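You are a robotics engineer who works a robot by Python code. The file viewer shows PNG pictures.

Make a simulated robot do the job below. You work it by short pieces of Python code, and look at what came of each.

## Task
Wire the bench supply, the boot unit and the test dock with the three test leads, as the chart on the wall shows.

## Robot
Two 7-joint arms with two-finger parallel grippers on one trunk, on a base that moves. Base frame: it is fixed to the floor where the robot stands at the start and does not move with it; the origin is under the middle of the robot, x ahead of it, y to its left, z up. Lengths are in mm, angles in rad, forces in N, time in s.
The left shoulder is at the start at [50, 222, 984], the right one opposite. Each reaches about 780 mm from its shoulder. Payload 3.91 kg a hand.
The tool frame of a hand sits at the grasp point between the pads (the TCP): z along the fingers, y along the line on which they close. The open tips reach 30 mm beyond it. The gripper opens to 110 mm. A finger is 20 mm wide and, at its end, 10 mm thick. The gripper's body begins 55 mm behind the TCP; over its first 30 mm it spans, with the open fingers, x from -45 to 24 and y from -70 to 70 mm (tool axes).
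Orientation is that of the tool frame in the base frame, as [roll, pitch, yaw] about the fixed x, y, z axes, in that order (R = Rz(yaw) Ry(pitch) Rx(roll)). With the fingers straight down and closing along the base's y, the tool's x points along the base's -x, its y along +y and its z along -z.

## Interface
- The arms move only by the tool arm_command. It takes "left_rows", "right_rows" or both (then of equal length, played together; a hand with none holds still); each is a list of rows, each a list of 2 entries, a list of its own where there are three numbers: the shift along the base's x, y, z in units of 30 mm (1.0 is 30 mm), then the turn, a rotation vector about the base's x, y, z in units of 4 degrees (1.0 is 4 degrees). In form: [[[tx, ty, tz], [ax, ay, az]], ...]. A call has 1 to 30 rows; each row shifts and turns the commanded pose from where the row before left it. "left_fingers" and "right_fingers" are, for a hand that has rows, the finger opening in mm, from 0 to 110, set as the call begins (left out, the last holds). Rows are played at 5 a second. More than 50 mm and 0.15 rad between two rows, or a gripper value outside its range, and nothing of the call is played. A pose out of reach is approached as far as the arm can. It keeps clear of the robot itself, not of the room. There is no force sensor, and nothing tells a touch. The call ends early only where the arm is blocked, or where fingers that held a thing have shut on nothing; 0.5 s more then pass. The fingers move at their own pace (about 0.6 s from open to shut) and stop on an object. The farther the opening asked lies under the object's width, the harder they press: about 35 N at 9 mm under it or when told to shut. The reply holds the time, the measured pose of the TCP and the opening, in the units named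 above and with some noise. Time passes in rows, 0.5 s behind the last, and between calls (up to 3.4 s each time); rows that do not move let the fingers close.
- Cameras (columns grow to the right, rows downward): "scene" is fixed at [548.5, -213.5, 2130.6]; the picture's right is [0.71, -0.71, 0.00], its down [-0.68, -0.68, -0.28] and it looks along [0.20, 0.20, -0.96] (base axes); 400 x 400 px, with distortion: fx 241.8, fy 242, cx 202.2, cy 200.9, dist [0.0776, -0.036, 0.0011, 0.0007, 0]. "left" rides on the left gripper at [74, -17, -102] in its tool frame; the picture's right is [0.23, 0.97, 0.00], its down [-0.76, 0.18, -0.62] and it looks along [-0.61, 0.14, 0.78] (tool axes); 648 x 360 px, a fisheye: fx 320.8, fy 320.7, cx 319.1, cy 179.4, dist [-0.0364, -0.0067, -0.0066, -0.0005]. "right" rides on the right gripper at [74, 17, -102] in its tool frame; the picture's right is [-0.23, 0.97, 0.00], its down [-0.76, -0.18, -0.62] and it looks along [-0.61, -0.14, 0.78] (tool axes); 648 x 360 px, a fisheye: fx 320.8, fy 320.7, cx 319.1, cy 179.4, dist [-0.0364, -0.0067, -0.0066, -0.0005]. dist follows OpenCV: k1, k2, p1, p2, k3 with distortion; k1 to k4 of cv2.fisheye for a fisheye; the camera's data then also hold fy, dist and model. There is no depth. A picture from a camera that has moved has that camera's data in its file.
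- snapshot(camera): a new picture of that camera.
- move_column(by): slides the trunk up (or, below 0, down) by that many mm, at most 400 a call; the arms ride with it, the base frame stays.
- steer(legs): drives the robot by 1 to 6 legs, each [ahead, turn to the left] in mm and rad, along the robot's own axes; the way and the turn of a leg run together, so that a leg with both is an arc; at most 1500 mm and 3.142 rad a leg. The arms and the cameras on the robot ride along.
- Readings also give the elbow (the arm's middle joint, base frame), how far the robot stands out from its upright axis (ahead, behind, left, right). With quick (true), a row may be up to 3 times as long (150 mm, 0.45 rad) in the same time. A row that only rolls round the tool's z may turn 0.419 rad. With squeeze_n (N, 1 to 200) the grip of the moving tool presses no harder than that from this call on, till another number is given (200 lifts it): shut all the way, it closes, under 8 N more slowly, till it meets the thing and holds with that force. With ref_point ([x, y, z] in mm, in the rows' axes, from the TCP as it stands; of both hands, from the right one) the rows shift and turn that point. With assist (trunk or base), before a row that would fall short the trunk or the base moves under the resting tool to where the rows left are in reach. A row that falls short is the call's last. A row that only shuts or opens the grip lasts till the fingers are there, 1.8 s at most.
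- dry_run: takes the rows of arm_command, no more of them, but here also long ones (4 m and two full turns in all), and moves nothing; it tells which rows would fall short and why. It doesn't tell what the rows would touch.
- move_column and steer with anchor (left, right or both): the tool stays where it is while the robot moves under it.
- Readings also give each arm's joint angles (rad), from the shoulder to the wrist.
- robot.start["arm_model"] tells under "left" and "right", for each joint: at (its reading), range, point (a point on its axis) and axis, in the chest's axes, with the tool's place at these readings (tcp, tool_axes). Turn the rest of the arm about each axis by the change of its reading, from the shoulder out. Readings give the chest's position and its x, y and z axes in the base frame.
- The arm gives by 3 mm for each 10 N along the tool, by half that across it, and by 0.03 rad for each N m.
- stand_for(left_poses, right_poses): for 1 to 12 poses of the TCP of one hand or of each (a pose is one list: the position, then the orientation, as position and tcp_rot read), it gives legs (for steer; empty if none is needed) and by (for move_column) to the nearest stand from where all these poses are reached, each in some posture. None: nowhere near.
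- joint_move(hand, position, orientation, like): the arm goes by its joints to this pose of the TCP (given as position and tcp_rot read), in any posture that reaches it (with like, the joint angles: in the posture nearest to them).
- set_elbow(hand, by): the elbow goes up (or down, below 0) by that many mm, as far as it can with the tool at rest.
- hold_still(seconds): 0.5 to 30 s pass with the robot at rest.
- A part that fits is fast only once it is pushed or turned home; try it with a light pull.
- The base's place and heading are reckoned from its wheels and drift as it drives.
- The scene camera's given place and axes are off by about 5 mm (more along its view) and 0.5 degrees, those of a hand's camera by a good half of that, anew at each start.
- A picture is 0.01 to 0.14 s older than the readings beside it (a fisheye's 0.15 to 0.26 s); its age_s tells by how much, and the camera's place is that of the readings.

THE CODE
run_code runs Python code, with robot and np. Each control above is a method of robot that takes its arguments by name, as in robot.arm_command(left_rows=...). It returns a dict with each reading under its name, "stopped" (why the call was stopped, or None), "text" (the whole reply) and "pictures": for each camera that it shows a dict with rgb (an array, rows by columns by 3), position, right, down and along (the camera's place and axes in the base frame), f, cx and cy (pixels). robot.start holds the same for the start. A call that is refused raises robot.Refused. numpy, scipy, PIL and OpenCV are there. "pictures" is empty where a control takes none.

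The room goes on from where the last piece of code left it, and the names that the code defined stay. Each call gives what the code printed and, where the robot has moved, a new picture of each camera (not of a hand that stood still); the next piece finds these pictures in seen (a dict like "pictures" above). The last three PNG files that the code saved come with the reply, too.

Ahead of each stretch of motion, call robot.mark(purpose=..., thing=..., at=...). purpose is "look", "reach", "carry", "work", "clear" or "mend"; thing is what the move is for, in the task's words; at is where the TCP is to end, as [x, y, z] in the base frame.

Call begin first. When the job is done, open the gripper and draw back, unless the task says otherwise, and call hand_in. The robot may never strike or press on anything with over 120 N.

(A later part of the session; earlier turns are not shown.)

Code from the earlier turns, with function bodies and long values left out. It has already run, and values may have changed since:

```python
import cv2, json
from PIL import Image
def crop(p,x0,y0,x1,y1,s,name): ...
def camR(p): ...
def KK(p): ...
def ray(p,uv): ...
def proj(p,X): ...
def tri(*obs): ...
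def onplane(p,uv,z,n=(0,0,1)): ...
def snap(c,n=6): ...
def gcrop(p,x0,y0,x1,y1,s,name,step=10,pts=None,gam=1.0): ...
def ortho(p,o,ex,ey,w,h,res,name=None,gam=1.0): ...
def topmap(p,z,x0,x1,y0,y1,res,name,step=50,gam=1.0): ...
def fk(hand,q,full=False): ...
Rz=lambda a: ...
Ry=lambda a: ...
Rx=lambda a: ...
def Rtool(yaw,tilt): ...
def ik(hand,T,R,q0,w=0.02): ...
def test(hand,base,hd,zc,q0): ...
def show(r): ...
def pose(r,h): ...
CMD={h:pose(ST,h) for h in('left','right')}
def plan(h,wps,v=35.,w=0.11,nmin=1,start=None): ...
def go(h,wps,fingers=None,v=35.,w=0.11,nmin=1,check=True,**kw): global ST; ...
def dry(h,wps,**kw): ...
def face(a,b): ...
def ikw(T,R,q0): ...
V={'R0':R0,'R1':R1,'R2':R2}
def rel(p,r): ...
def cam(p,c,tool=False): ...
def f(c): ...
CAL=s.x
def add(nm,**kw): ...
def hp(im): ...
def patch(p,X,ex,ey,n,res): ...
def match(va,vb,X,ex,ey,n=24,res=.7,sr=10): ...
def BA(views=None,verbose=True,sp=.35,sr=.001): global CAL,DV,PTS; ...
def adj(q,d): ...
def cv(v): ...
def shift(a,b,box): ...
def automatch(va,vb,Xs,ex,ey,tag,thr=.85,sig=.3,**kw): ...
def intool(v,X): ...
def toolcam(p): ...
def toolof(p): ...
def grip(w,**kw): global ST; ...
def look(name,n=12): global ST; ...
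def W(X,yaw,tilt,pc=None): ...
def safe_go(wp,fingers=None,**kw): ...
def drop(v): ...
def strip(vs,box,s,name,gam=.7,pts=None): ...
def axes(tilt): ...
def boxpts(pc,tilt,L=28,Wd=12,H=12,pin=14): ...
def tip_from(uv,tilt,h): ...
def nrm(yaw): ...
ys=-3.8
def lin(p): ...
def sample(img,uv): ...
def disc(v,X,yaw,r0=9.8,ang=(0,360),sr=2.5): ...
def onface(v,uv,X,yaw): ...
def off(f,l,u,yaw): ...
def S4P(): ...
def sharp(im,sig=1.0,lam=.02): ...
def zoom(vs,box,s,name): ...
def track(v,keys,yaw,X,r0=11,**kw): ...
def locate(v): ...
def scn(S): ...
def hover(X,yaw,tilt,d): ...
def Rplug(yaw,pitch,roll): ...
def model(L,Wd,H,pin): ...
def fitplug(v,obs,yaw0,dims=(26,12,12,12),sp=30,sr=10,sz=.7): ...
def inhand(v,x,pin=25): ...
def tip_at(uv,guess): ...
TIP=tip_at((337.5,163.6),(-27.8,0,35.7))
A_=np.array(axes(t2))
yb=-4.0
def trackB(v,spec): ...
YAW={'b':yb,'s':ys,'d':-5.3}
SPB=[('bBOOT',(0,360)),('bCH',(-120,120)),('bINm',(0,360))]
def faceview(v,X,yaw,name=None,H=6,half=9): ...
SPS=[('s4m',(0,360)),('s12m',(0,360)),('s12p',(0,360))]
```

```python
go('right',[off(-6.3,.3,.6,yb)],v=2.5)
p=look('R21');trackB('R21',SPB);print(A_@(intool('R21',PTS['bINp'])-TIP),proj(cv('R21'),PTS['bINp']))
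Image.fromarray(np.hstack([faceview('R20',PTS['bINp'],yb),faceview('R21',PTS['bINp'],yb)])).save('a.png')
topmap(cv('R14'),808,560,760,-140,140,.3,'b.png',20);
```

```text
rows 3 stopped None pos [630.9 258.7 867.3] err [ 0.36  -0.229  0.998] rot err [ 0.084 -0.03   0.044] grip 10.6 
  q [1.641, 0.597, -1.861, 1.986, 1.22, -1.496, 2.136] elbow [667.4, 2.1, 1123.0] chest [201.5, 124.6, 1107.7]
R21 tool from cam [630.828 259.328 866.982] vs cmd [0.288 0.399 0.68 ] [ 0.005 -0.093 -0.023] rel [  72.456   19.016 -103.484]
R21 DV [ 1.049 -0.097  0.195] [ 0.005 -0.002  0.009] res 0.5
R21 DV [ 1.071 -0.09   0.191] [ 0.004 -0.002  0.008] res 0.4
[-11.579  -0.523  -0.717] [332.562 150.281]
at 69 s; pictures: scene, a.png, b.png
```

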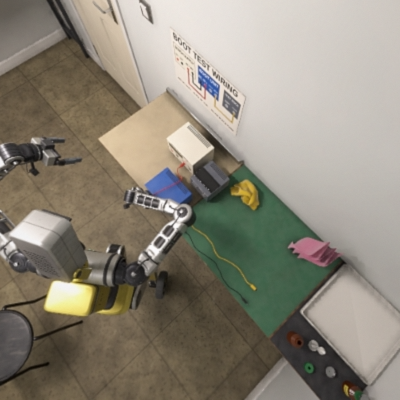

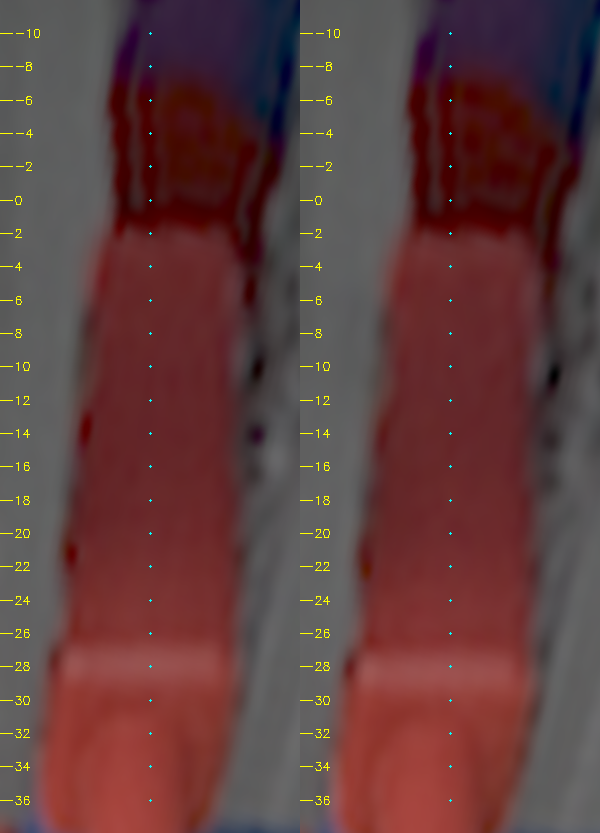

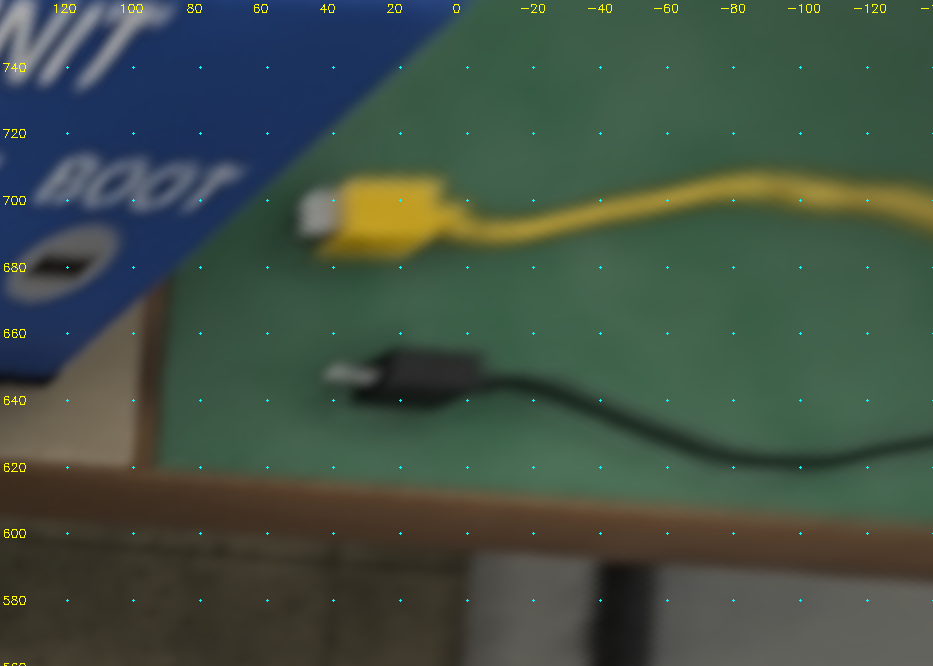

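```python
robot.mark(purpose='clear',thing='red test lead',at=off(-24,0,65,yb)[0].round().tolist())
go('right',[off(.8,0,.5,yb)],fingers=26,nmin=2)
wp=[off(-10,0,28,yb),off(-22,-5,70,yb),W((655,175,945),25,21),W((665,55,940),62,21),hover((646,13,808),85,21,80),hover((646,13,808),85,21,30)]
robot.mark(purpose='reach',thing='black test lead',at=wp[-1][0].round().tolist())
safe_go(wp,v=28)
p=look('R22')
strip(['R22'],(285,55,375,145),11,'a.png',gam=.55)
S=snap('scene',10);topmap(scn(S),850,520,960,50,450,.5,'c.png');
```

```text
rows 2 stopped None pos [630.8 257.5 868.8] err [-0.539 -1.374  1.998] rot err [ 0.076 -0.145 -0.071] grip 25.8 
  q [1.641, 0.597, -1.862, 1.99, 1.22, -1.497, 2.142] elbow [667.5, 3.6, 1121.9] chest [201.1, 124.3, 1107.8]
rows 21 stopped None pos [643.4  -9.9 863.8] err [-0.67  -0.843  0.352] rot err [-0.069  0.199 -0.209] grip 25.4 
  q [1.775, 1.951, -1.976, 2.295, 1.555, -1.14, -0.529] elbow [466.3, -308.3, 1077.0] chest [201.5, 124.0, 1101.5]
R22 tool from cam [643.651  -9.442 863.234] vs cmd [-0.42  -0.385 -0.214] [-0.035  0.118 -0.152] rel [  73.536   17.011 -100.192]
at 75 s; pictures: scene, right, a.png, c.png
```

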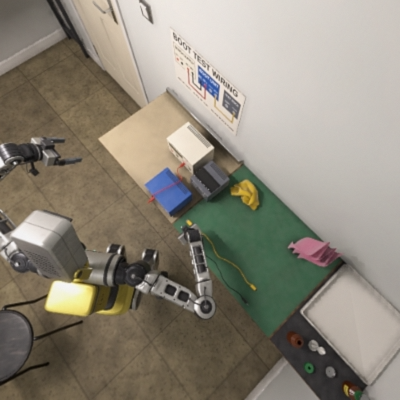

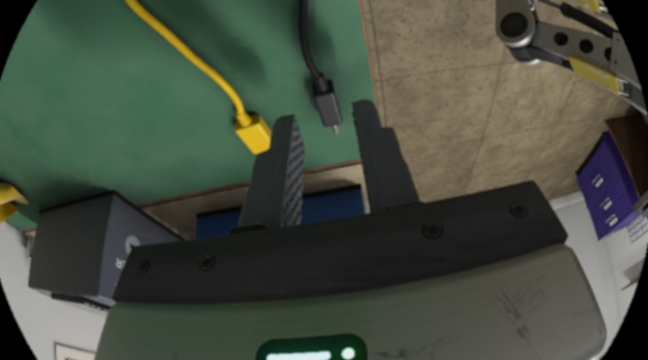

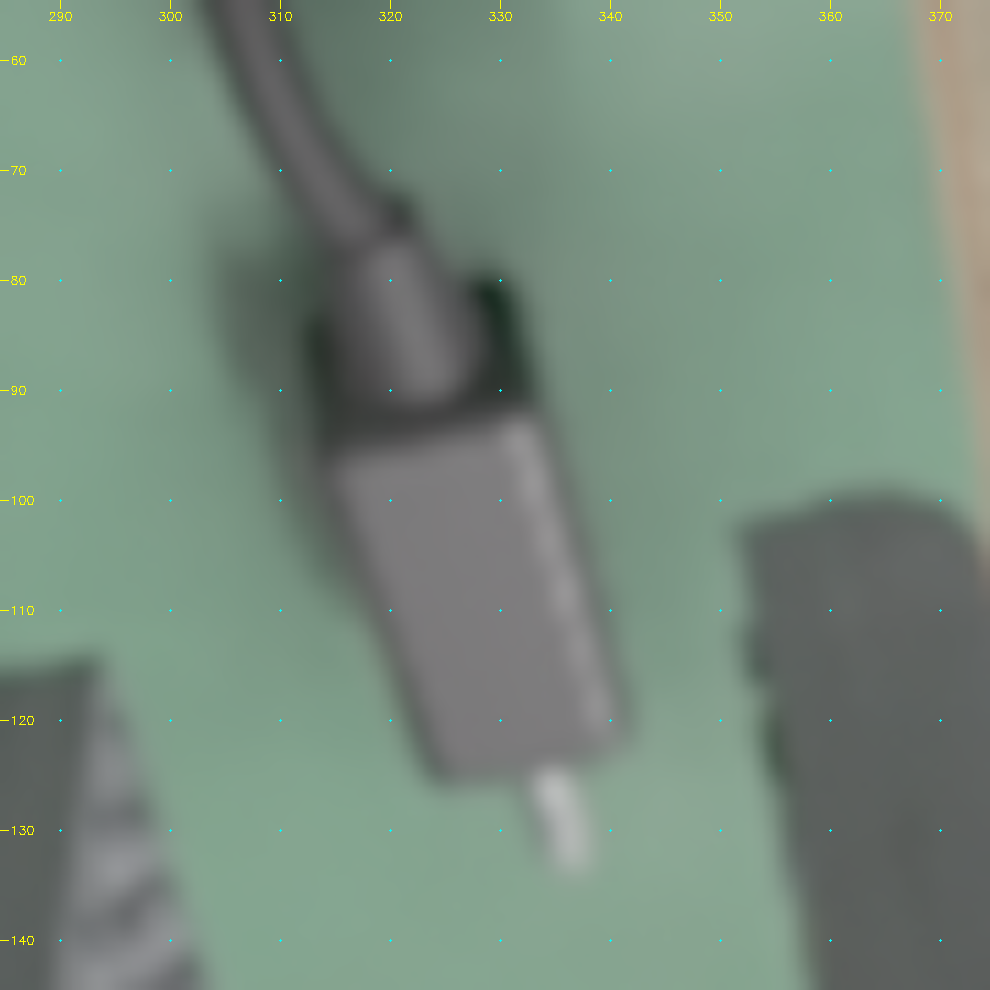

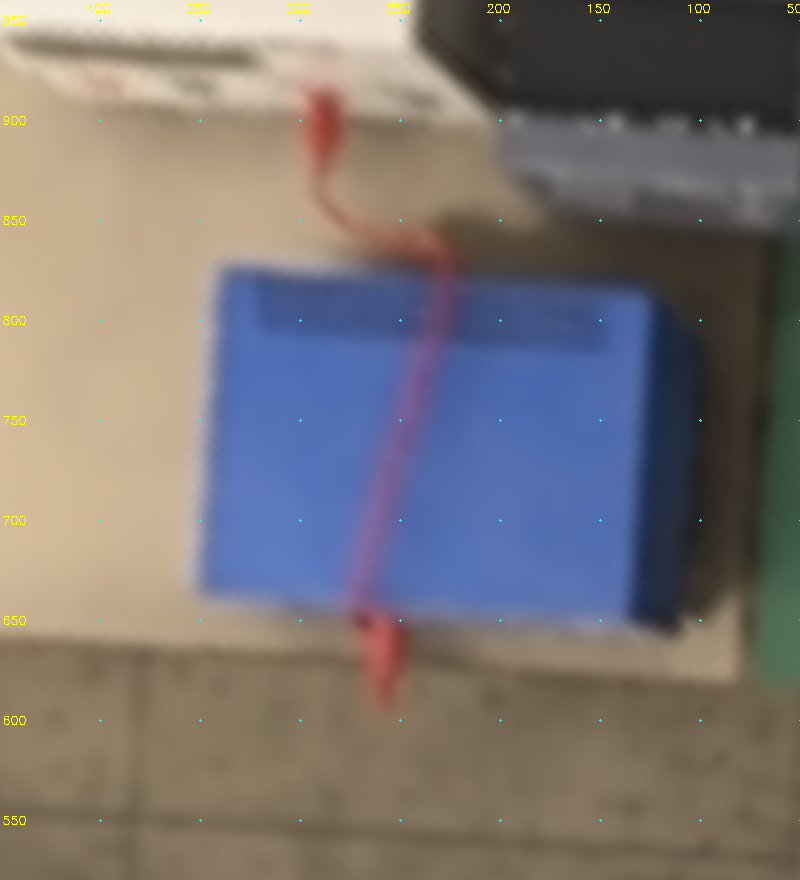

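```python
x=fitplug('R22',{0:(312.5,96.3),1:(335,91.5),2:(343.3,122.5),3:(322.8,127.3),4:(311,83),5:(331.3,78.2),8:(336.3,132.8)},85)
wp=[W((x[0],x[1],808.2),x[3],21,np.array([-1.3,0,29.4]))];print(wp[0][0])
robot.mark(purpose='reach',thing='black test lead',at=wp[-1][0].round().tolist())
safe_go(wp,v=9)
grip(0)
p=look('R23')
strip(['R5','R23'],(290,85,365,170),9,'a.png',gam=.5)
```

```text
R22 plug [645.447  14.754 808.045] ypr [85.614 -2.477 -1.669] res [-0.1  0.3 -0.2 -0.2  0.2  1.3  0.5  1.1 -0.5 -0.5  0.5 -0.8 -0.4 -1.1 -0.7 -0.  -0.1]
[644.548   3.038 835.181]
rows 6 stopped None pos [643.5   2.3 834.7] err [-1.048 -0.738 -0.481] rot err [ 0.039  0.136 -0.386] grip 25.4 
  q [1.789, 1.883, -2.11, 2.269, 1.477, -1.035, -0.489] elbow [484.3, -300.6, 1074.9] chest [200.5, 124.3, 1103.4]
grip 10.8 None [643.6, 2.2, 834.8]
R23 tool from cam [643.853   2.526 835.241] vs cmd [-0.695 -0.513  0.059] [ 0.062  0.049 -0.092] rel [  72.507   16.694 -104.239]
at 78 s; pictures: scene, right, a.png
```

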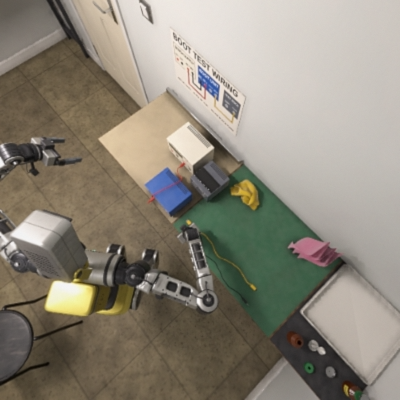

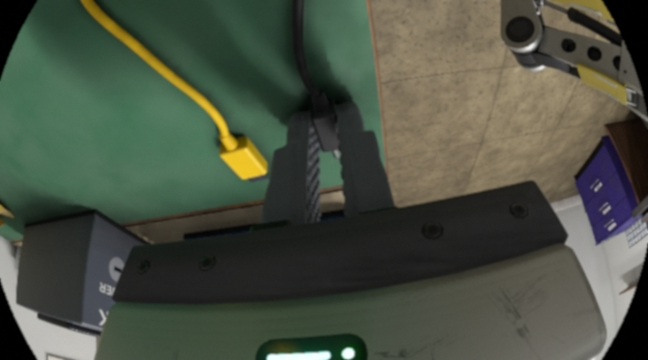

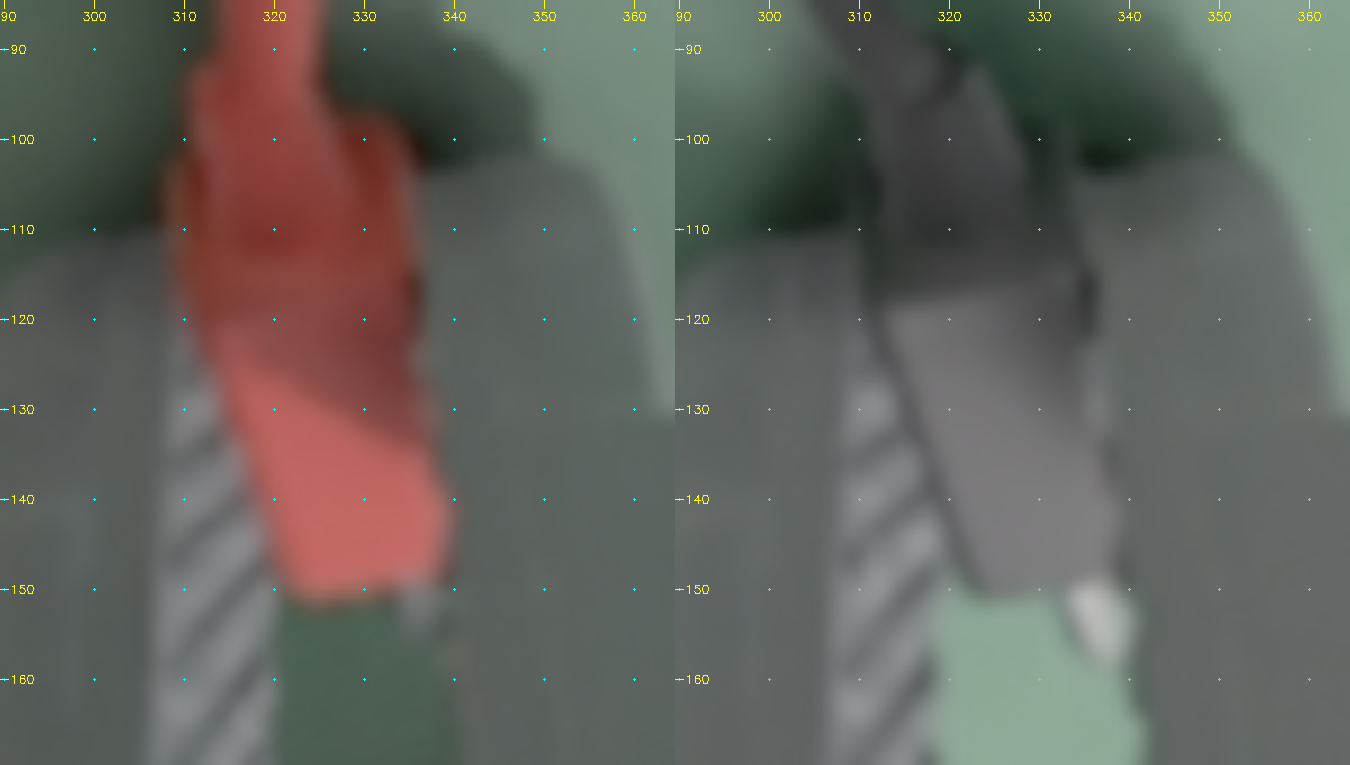

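```python
t2=21;A_=np.array(axes(t2));TIP=tip_from((336.7,157.0),21,2.6);print(TIP);sk=PTS['s4m'];print(sk);face(PTS['s4m'],PTS['s12p']);ys=-3.9;YAW['s']=ys
wp=[W((665,5,870),82,21),W((780,-45,980),68,21),W((895,-40,1020),50,21),W((895,100,1010),25,21),W((874,215,945),0,21),W(sk-nrm(ys)*14+[0,0,45],ys,21,TIP),W(sk-nrm(ys)*8,ys,21,TIP)]
robot.mark(purpose='carry',thing='black test lead to supply 4V-',at=wp[-1][0].round().tolist())
safe_go(wp,v=28)
p=look('R24')
gcrop(p,200,90,600,240,3.5,'a.png',gam=.8,step=20);zoom(['R23','R24'],(315,135,355,185),10,'b.png')
S=snap('scene',10);topmap(scn(S),808,560,1000,-500,350,.8,'c.png');
```

```text
[-27.188  -0.178  41.49 ]
[916.435 238.742 842.055]
yaw -3.9254695945374523
rows 29 stopped None pos [867.6 242.  871.3] err [-0.708 -0.201  0.254] rot err [-0.026  0.089  0.13 ] grip 10.8 
  q [1.604, 0.621, -1.833, 1.171, 1.33, -1.255, 1.326] elbow [670.2, -4.6, 1105.9] chest [200.5, 124.3, 1103.9]
R24 tool from cam [867.833 242.384 871.218] vs cmd [-0.474  0.183  0.172] [-0.099  0.062  0.157] rel [  73.605   18.155 -103.288]
at 85 s; pictures: scene, right, a.png, b.png, c.png
```

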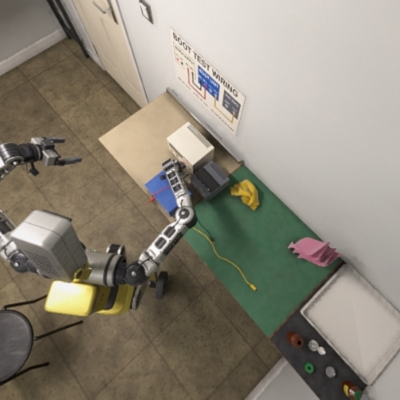

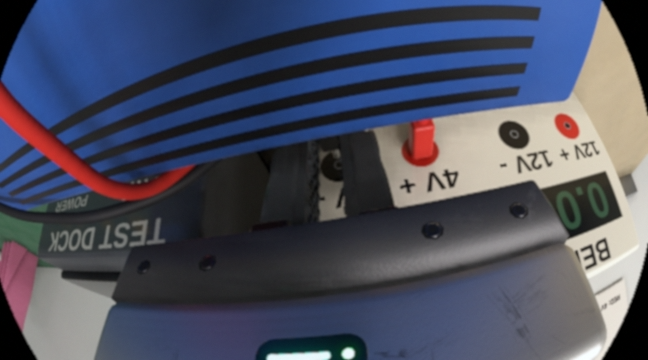

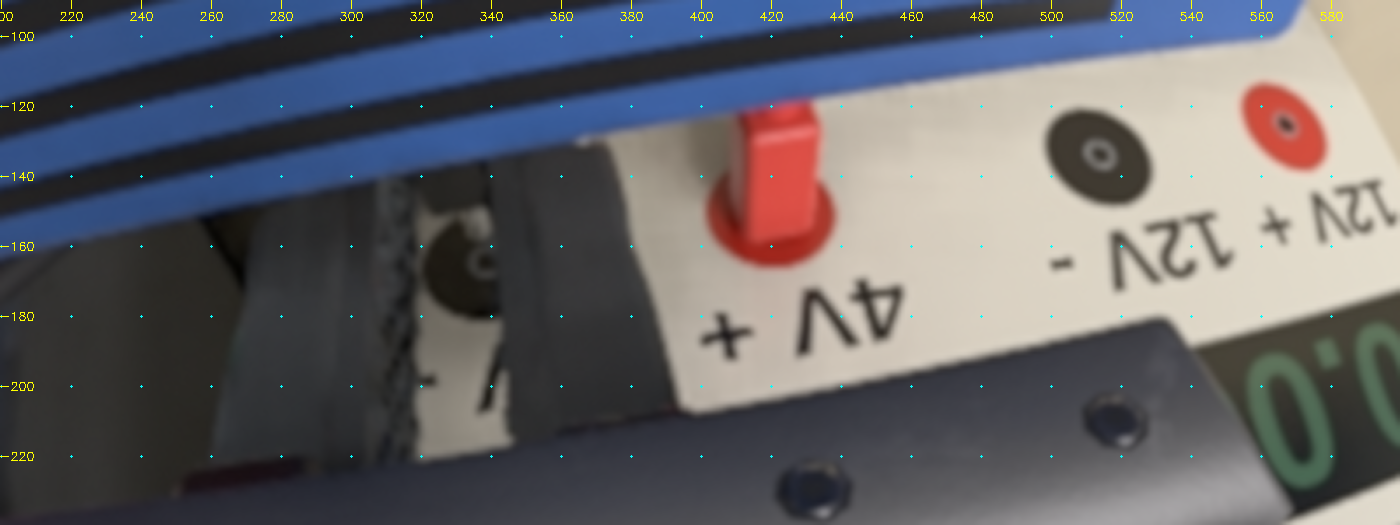

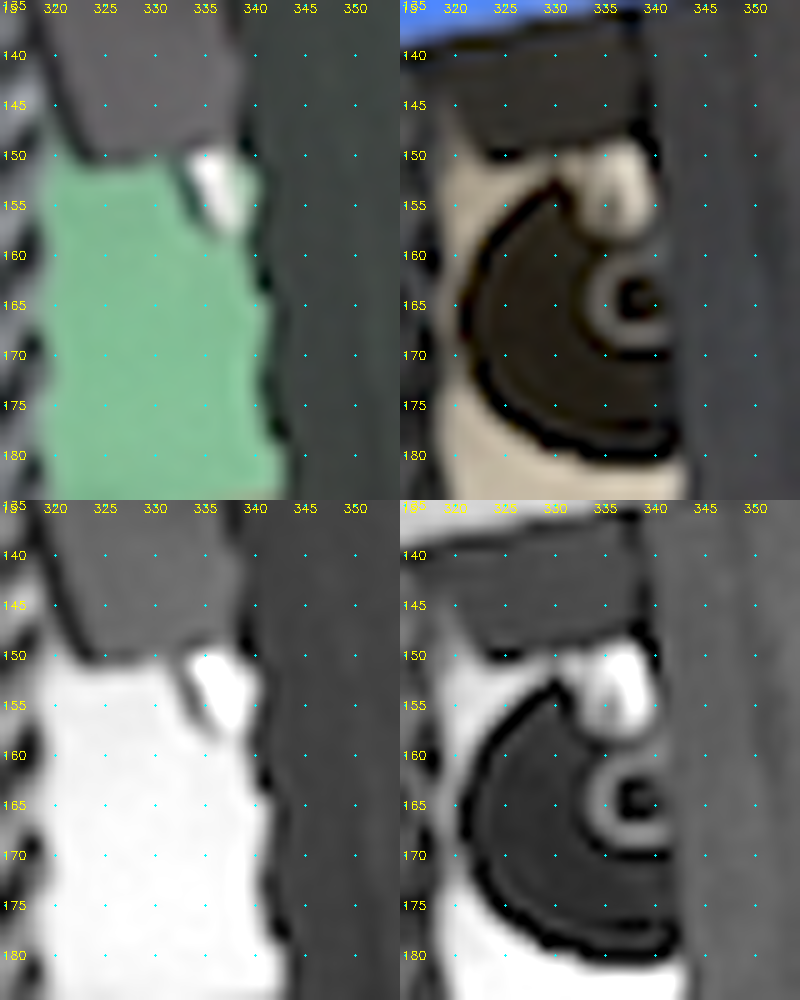

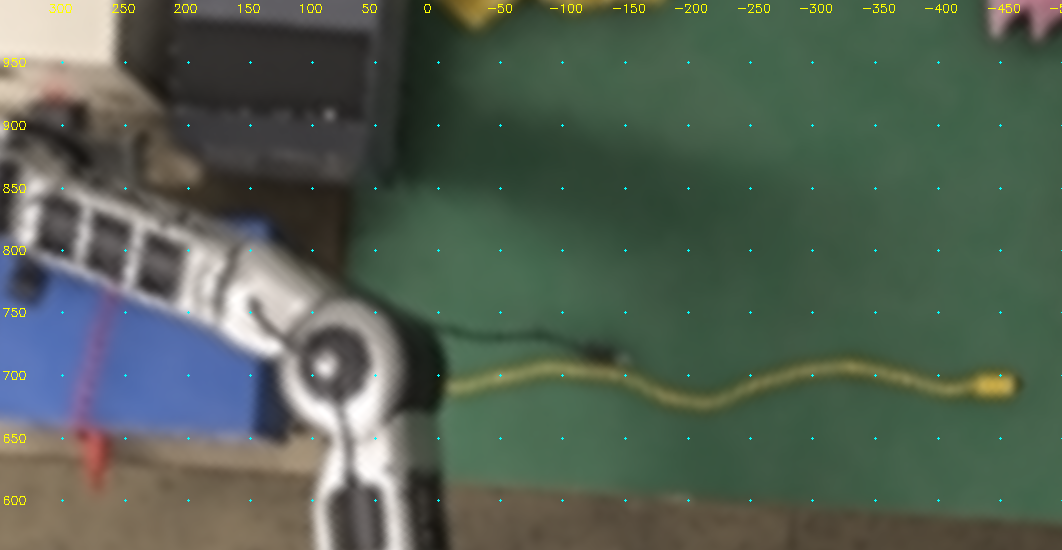

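```python
SPS=[('s4m',(-40,95)),('s4p',(-20,200)),('s12m',(0,360)),('s12p',(0,360))]
trackB('R24',SPS);TIP=tip_from((336.5,156.7),21,2.6);d=A_@(intool('R24',PTS['s4m'])-TIP);print(d,proj(cv('R24'),PTS['s4m']))
assert abs(d[1])<1.5 and abs(d[2])<1.5 and np.linalg.norm(proj(cv('R24'),PTS['s4m'])-[338.7,164.8])<1
robot.mark(purpose='work',thing='black test lead into supply 4V-',at=off(d[0]+12,d[1],d[2],ys)[0].round().tolist())
g0=d[0];c0=CMD['right'][0].copy()
go('right',[off(d[0]-3,d[1]-.3,d[2]-.3,ys),off(d[0]+4.5,d[1]-.3,d[2]-.4,ys)],v=3.5)
p=look('R25');trackB('R25',SPS[1:]);print(A_@(intool('R25',PTS['s4m'])-TIP),proj(cv('R25'),PTS['s4m']))
zoom(['R24','R25'],(315,135,355,185),10,'b.png')
```

```text
R24 DV [ 0.09  -0.044  0.334] [-0.017  0.     0.002] res 0.3
R24 DV [-0.008 -0.096  0.414] [-0.022  0.001  0.001] res 0.4
[ 8.836 -0.039 -0.547] [338.895 164.327]
rows 6 stopped None pos [880.3 240.  871.4] err [-1.29  -0.956  1.301] rot err [-0.026  0.089  0.244] grip 10.8 
  q [1.592, 0.604, -1.822, 1.098, 1.342, -1.243, 1.271] elbow [668.4, -0.8, 1106.3] chest [200.4, 122.5, 1102.8]
R25 tool from cam [880.472 240.785 870.845] vs cmd [-1.117 -0.171  0.746] [-0.043  0.096  0.23 ] rel [  74.757   18.596 -103.3  ]
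R25 DV [-0.367  0.517  0.119] [ 0.001  0.    -0.001] res 0.3
R25 DV [-0.407  0.475  0.183] [-0.008  0.001  0.005] res 0.2
[-3.426  0.078  0.075] [335.599 153.34 ]
at 87 s; pictures: scene, right, b.png
```

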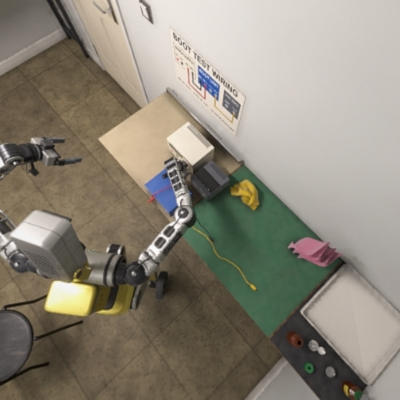

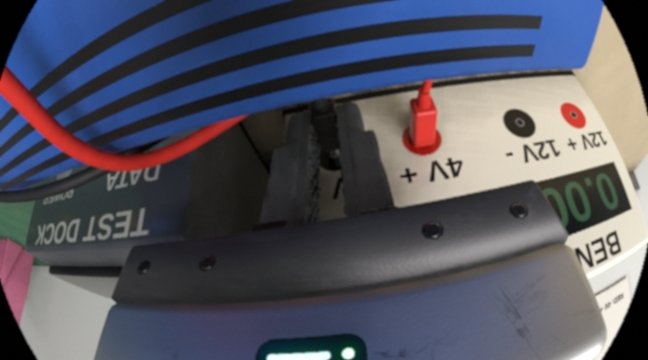

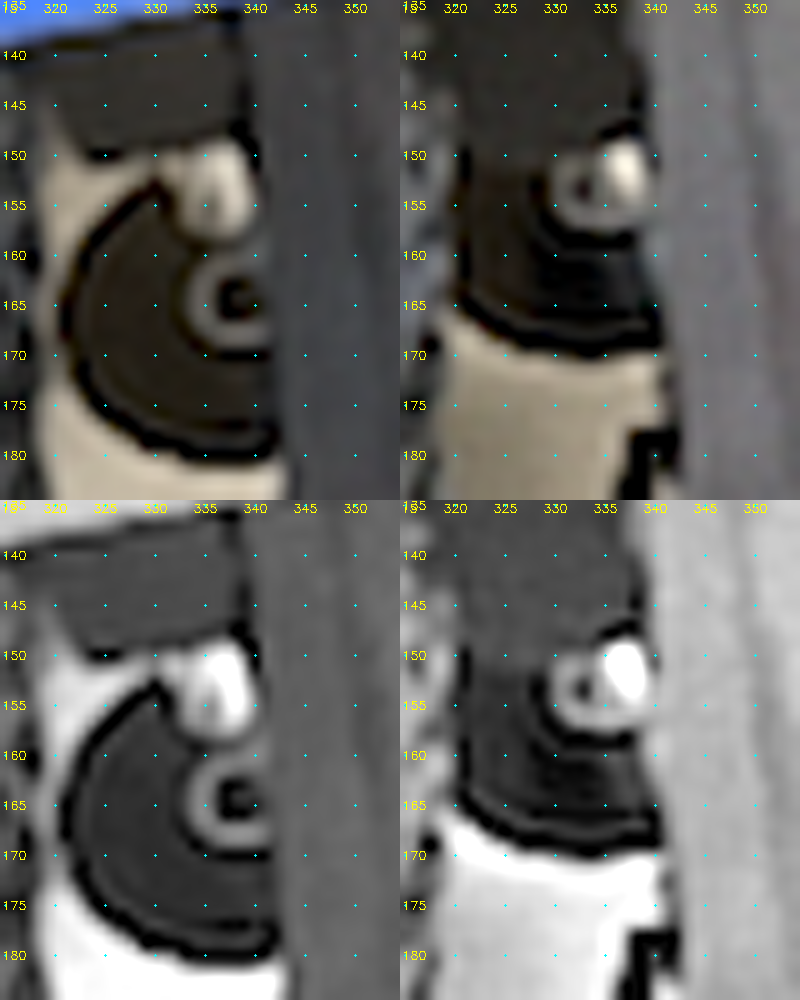

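```python
go('right',[off(13.3,0,0,ys)],v=3)
p=look('R26');trackB('R26',SPS[1:]);d=A_@(intool('R26',PTS['s4m'])-TIP);defl=(CMD['right'][0]-c0)@nrm(ys)-(g0-d[0]);print(d,'deflection',defl)
Image.fromarray(np.hstack([faceview('R10',PTS['s4p'],ys),faceview('R26',PTS['s4m'],ys),faceview('R26',PTS['s4p'],ys)])).save('a.png')
gcrop(p,290,70,470,180,7,'b.png',gam=.6)
```

```text
rows 7 stopped None pos [889.6 240.5 871.4] err [-5.259  0.449  1.301] rot err [-0.256  0.678  0.143] grip 10.8 
  q [1.581, 0.578, -1.808, 1.021, 1.361, -1.243, 1.213] elbow [667.7, 7.4, 1101.8] chest [200.0, 122.4, 1102.7]
R26 tool from cam [891.834 240.58  871.069] vs cmd [-3.025  0.528  0.97 ] [-0.276  0.717  0.145] rel [  72.956   17.924 -103.615]
R26 DV [-1.988  0.29   0.471] [0.004 0.002 0.001] res 0.7
R26 DV [-2.028  0.246  0.536] [-0.004  0.002  0.006] res 0.7
[-12.861   0.059  -0.231] deflection 4.939418360326648
at 89 s; pictures: scene, right, a.png, b.png
```

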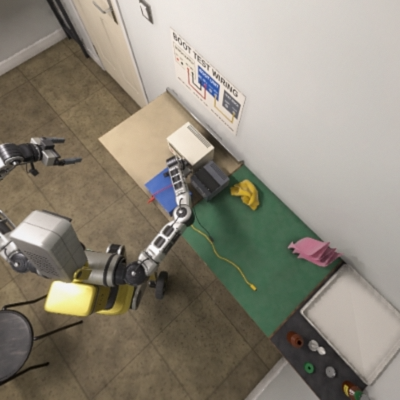

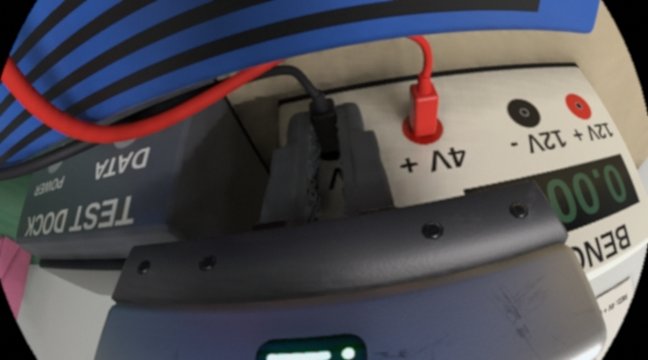

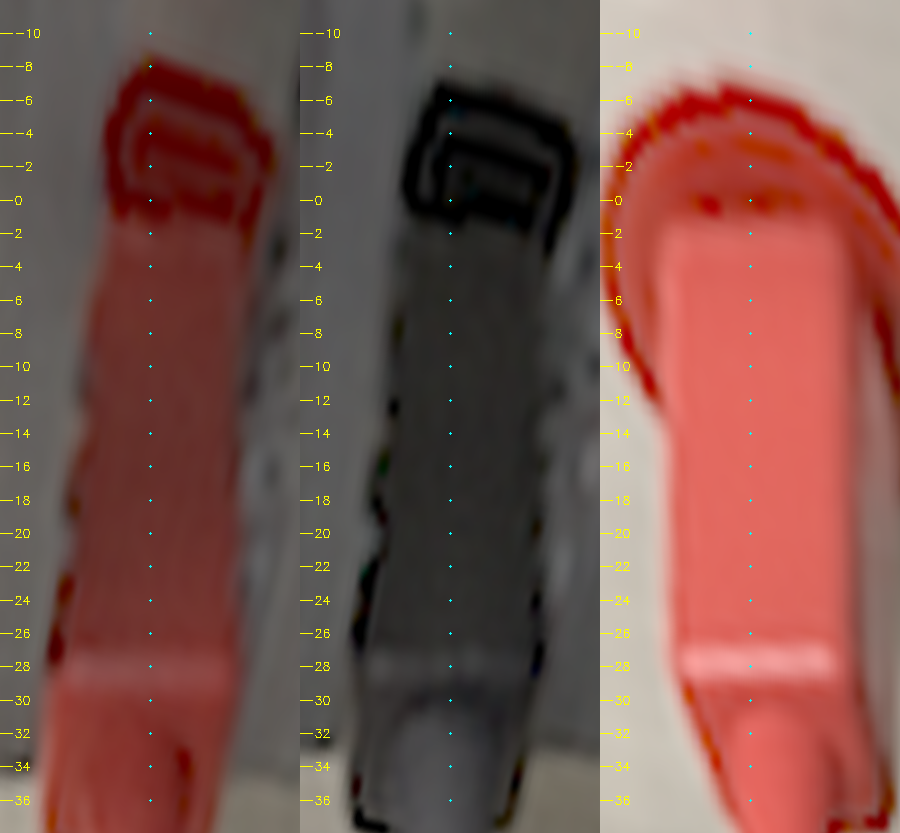

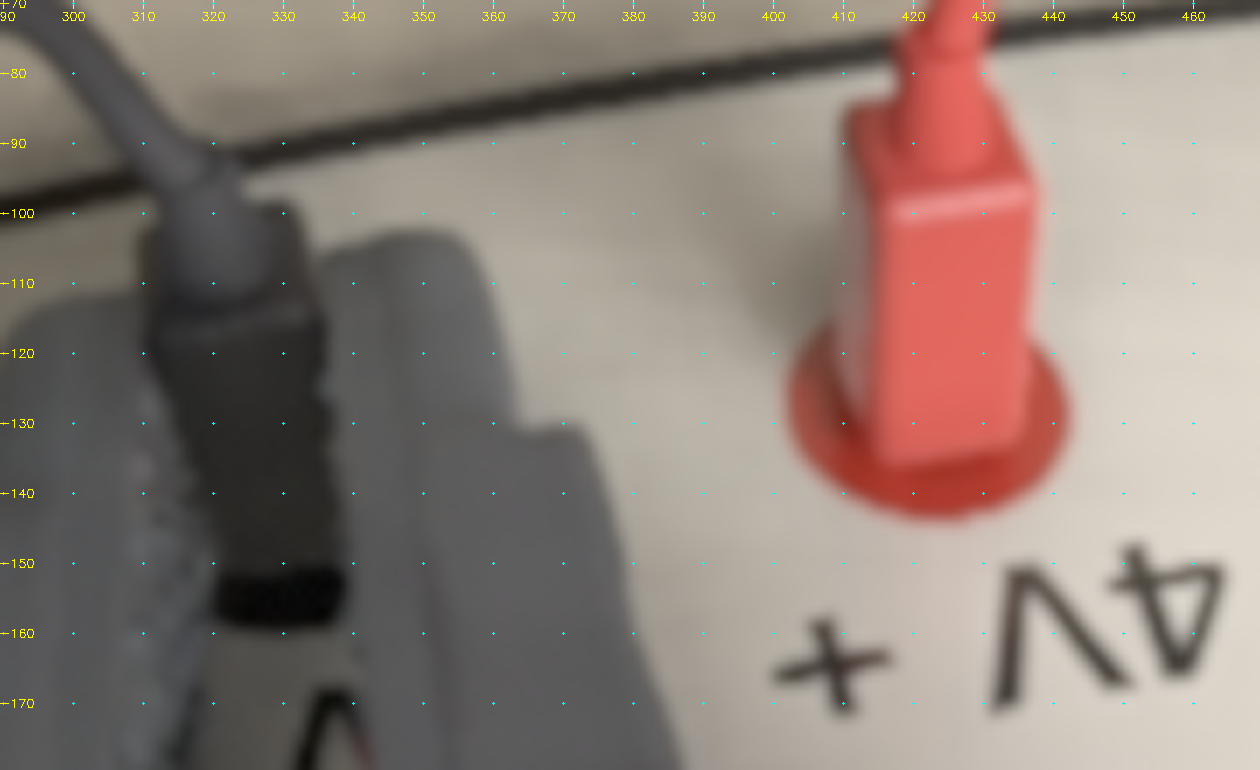

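```python
go('right',[off(-defl-1.1,0,.5,ys)],v=2.5)
p=look('R27');trackB('R27',SPS[1:]);d=A_@(intool('R27',PTS['s4m'])-TIP);print(d)
Image.fromarray(np.hstack([faceview('R26',PTS['s4m'],ys),faceview('R27',PTS['s4m'],ys)])).save('a.png')
S=snap('scene',20);S['rgb']=sharp(S['rgb'],.8);topmap(scn(S),809,650,800,-220,20,.25,'c.png',20,gam=.7);
```

```text
rows 3 stopped None pos [889.5 240.2 871. ] err [ 0.667 -0.262  0.401] rot err [ 0.133 -0.094  0.195] grip 10.8 
  q [1.583, 0.593, -1.81, 1.054, 1.344, -1.234, 1.234] elbow [670.6, 5.8, 1102.6] chest [201.7, 123.5, 1104.6]
R27 tool from cam [889.221 240.43  870.897] vs cmd [ 0.387 -0.032  0.298] [ 0.168 -0.111  0.457] rel [  73.073   17.93  -102.992]
R27 DV [ 0.504  0.05  -0.07 ] [-0.001 -0.001 -0.004] res 0.2
R27 DV [ 0.488  0.034 -0.045] [-0.004 -0.    -0.003] res 0.2
[-13.198   0.047   0.145]
at 90 s; pictures: scene, a.png, c.png
```

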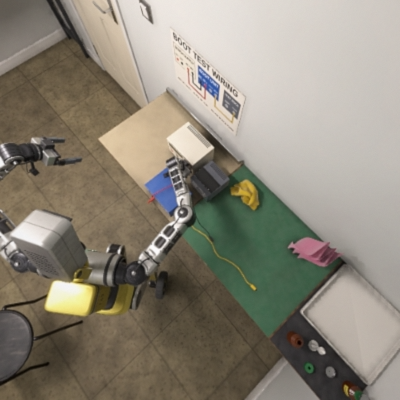

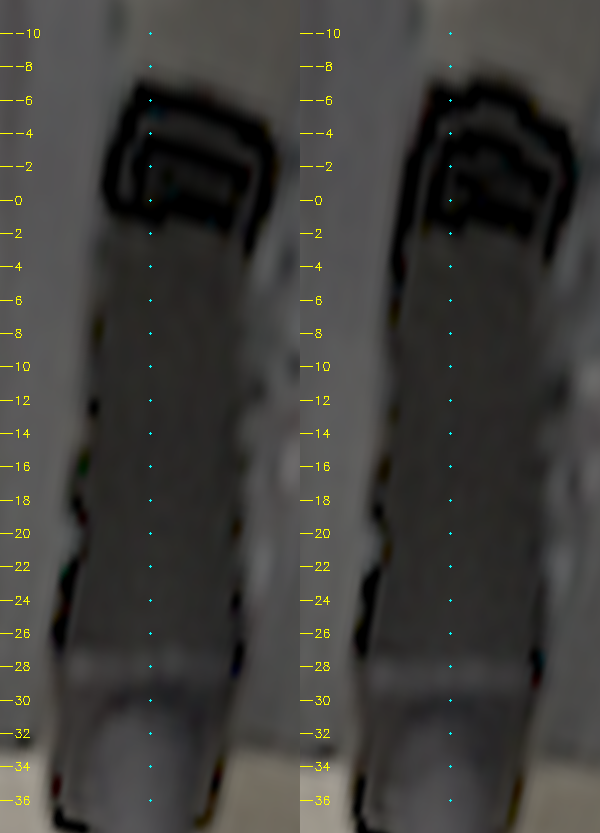

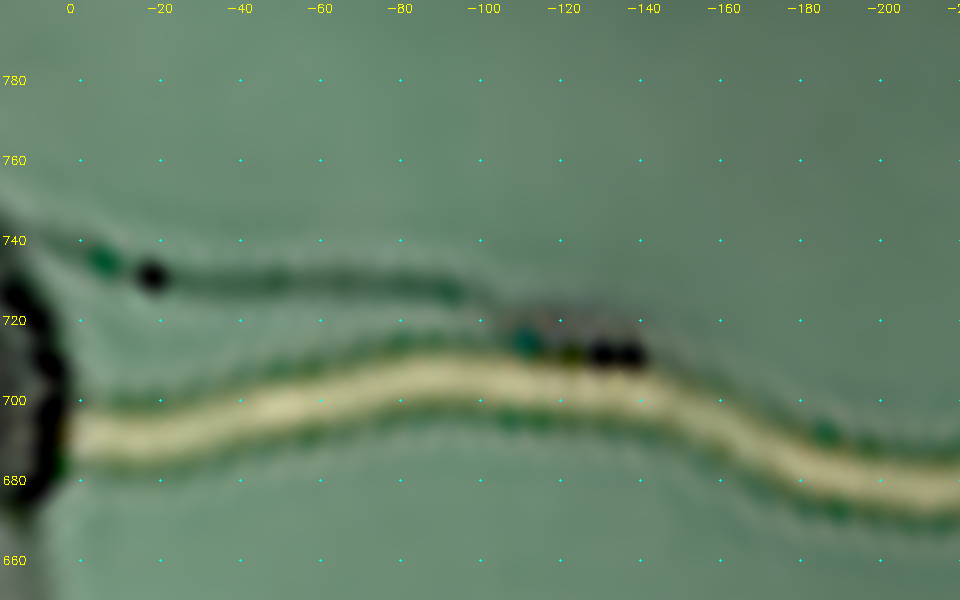

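```python
robot.mark(purpose='clear',thing='black test lead',at=off(-12,0,95,ys)[0].round().tolist())
go('right',[off(.9,0,.3,ys)],fingers=24,nmin=2)
wp=[off(-4,0,30,ys),off(-12,-4,100,ys),W((840,160,965),-30,19),W((750,0,945),-75,14),hover((717,-127,809),-100,12,85),hover((717,-127,809),-100,12,30)]
robot.mark(purpose='reach',thing='black test lead, other plug',at=wp[-1][0].round().tolist())
safe_go(wp,v=30)
p=look('R28')
strip(['R28'],(275,55,375,155),10,'a.png',gam=.55)
S=snap('scene',10);topmap(scn(S),880,560,980,-150,400,.5,'c.png');
```

```text
rows 2 stopped None pos [888.8 238.8 871. ] err [-0.931 -1.601  0.101] rot err [ 0.132 -0.094 -0.206] grip 23.4 
  q [1.583, 0.595, -1.81, 1.054, 1.342, -1.236, 1.244] elbow [667.2, 4.7, 1102.0] chest [201.2, 123.2, 1104.6]
rows 23 stopped None pos [ 717.5 -114.   866.4] err [-1.791  0.006 -0.829] rot err [0.097 0.074 0.023] grip 23.4 
  q [1.843, 1.735, -1.984, 1.96, 1.372, -1.634, 2.616] elbow [525.4, -280.2, 1090.2] chest [200.9, 123.1, 1103.4]
R28 tool from cam [ 718.481 -113.798  866.848] vs cmd [-0.81   0.208 -0.381] [0.168 0.045 0.12 ] rel [  73.839   17.583 -102.463]
at 97 s; pictures: scene, right, a.png, c.png
```

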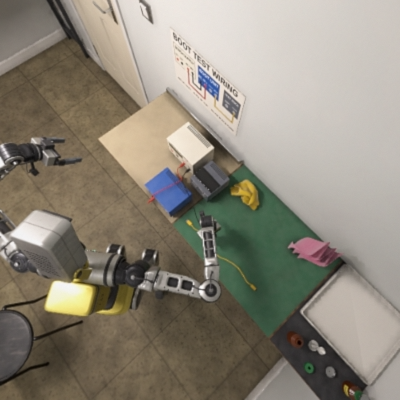

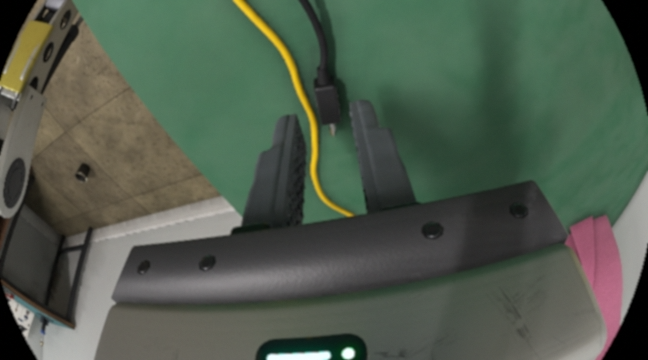

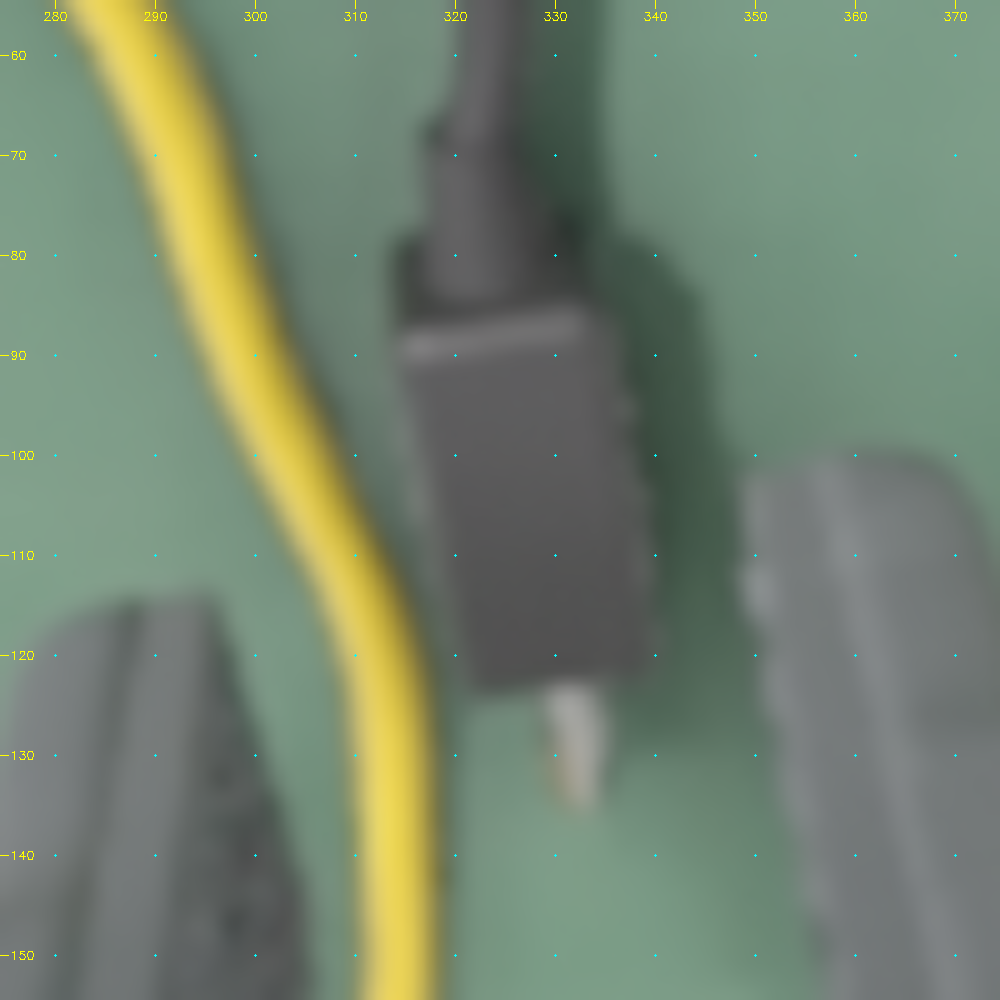

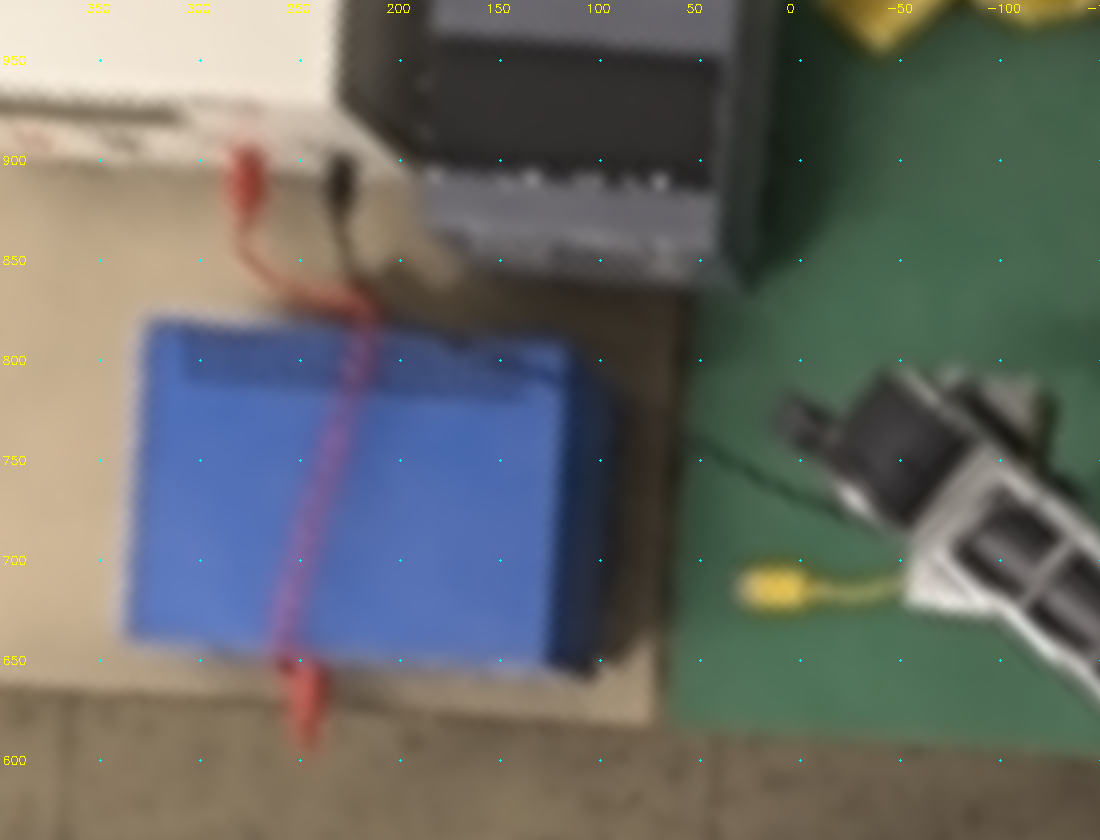

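```python
x=fitplug('R28',{0:(313.2,89.2),1:(335.7,85.5),2:(341.3,122.2),3:(320.7,125),4:(312.8,78.3),5:(333.8,75),8:(332.2,134.6)},-100)
im=topmap(cam(V['R28'],CAL),804.8,680,750,-175,-85,.08,None,10,gam=.6)
X=x[:3]+model(27,12,12,12)@Rplug(x[3],0,0).T
cv2.polylines(im,[np.array([[( -85-a[1])/.08,(750-a[0])/.08] for a in X[:4]]).astype(np.int32)],True,(255,0,0),1);Image.fromarray(im).save('a.png')
```

```text
R28 plug [ 716.45  -127.441  807.694] ypr [-104.16    -1.316   -0.738] res [ 0.  -0.2  0.2  0.1 -0.1  1.1 -0.2  1.4 -0.4 -0.7  0.1 -0.6  0.3 -1.  -0.7 -0.  -0. ]
at 97 s; pictures: a.png
```

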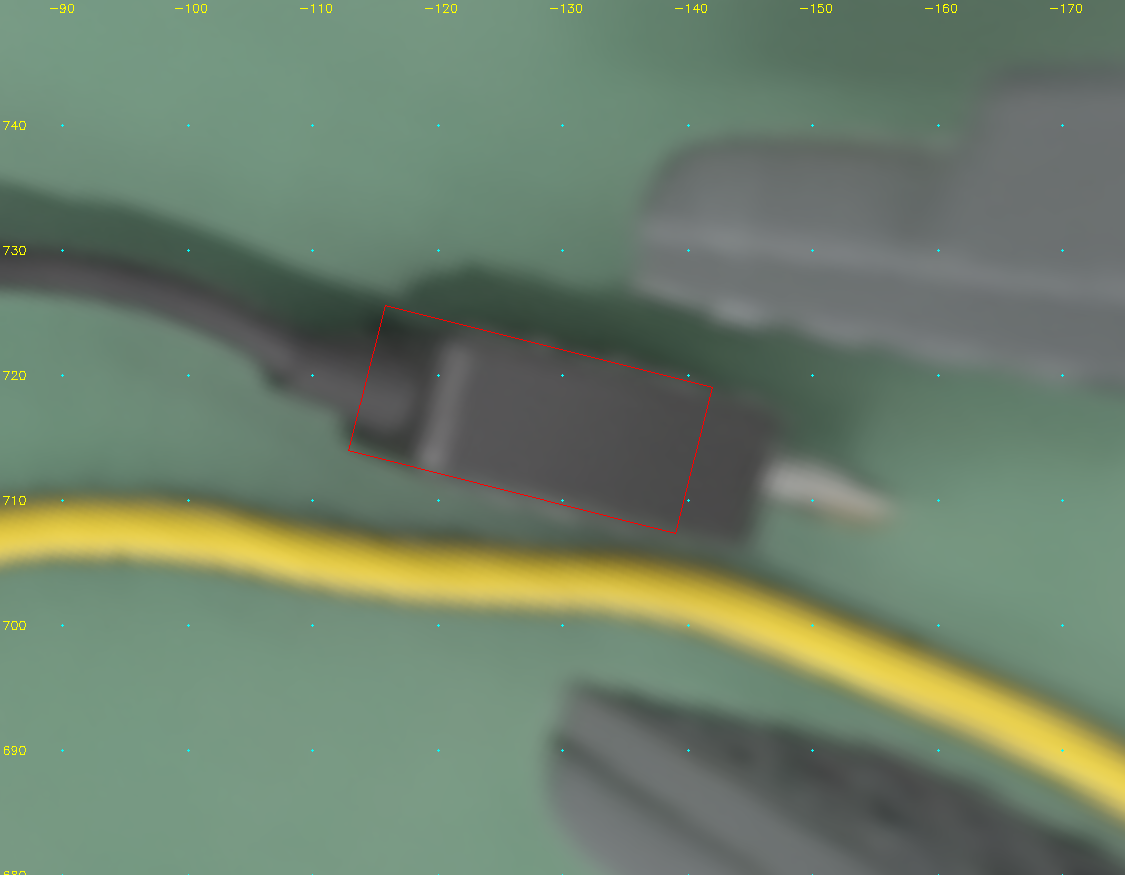

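```python
def corr(wp,v):
    e=toolof(V[v])[0]-V[v]['cmd'][0];return [(T-e,R) for T,R in wp]
pcg=np.array([-1.3,-0.7,29.6])
wp=corr([W((x[0],x[1],808.6),x[3],18,pcg+[0,0,12]),W((x[0],x[1],808.6),x[3],18,pcg)],'R28');print(wp[-1][0])
wp[-1][0][2]=836.3
robot.mark(purpose='reach',thing='black test lead, other plug',at=wp[-1][0].round().tolist())
safe_go(wp,fingers=18.5,v=6,w=.05)
p=look('R29')
strip(['R29'],(275,75,375,175),10,'a.png',gam=.55)
```

```text
[ 720.479 -117.752  836.731]
rows 8 stopped None pos [ 719.1 -118.6  836.2] err [-1.379 -0.848 -0.1  ] rot err [ 0.03  -0.153 -0.05 ] grip 18.7 
  q [1.766, 1.642, -2.047, 1.901, 1.337, -1.595, 2.74] elbow [545.1, -269.8, 1097.2] chest [201.0, 123.2, 1103.4]
R29 tool from cam [ 719.96  -117.973  836.537] vs cmd [-0.519 -0.221  0.237] [ 0.034 -0.106  0.011] rel [  74.648   17.874 -104.835]
at 99 s; pictures: scene, right, a.png
```

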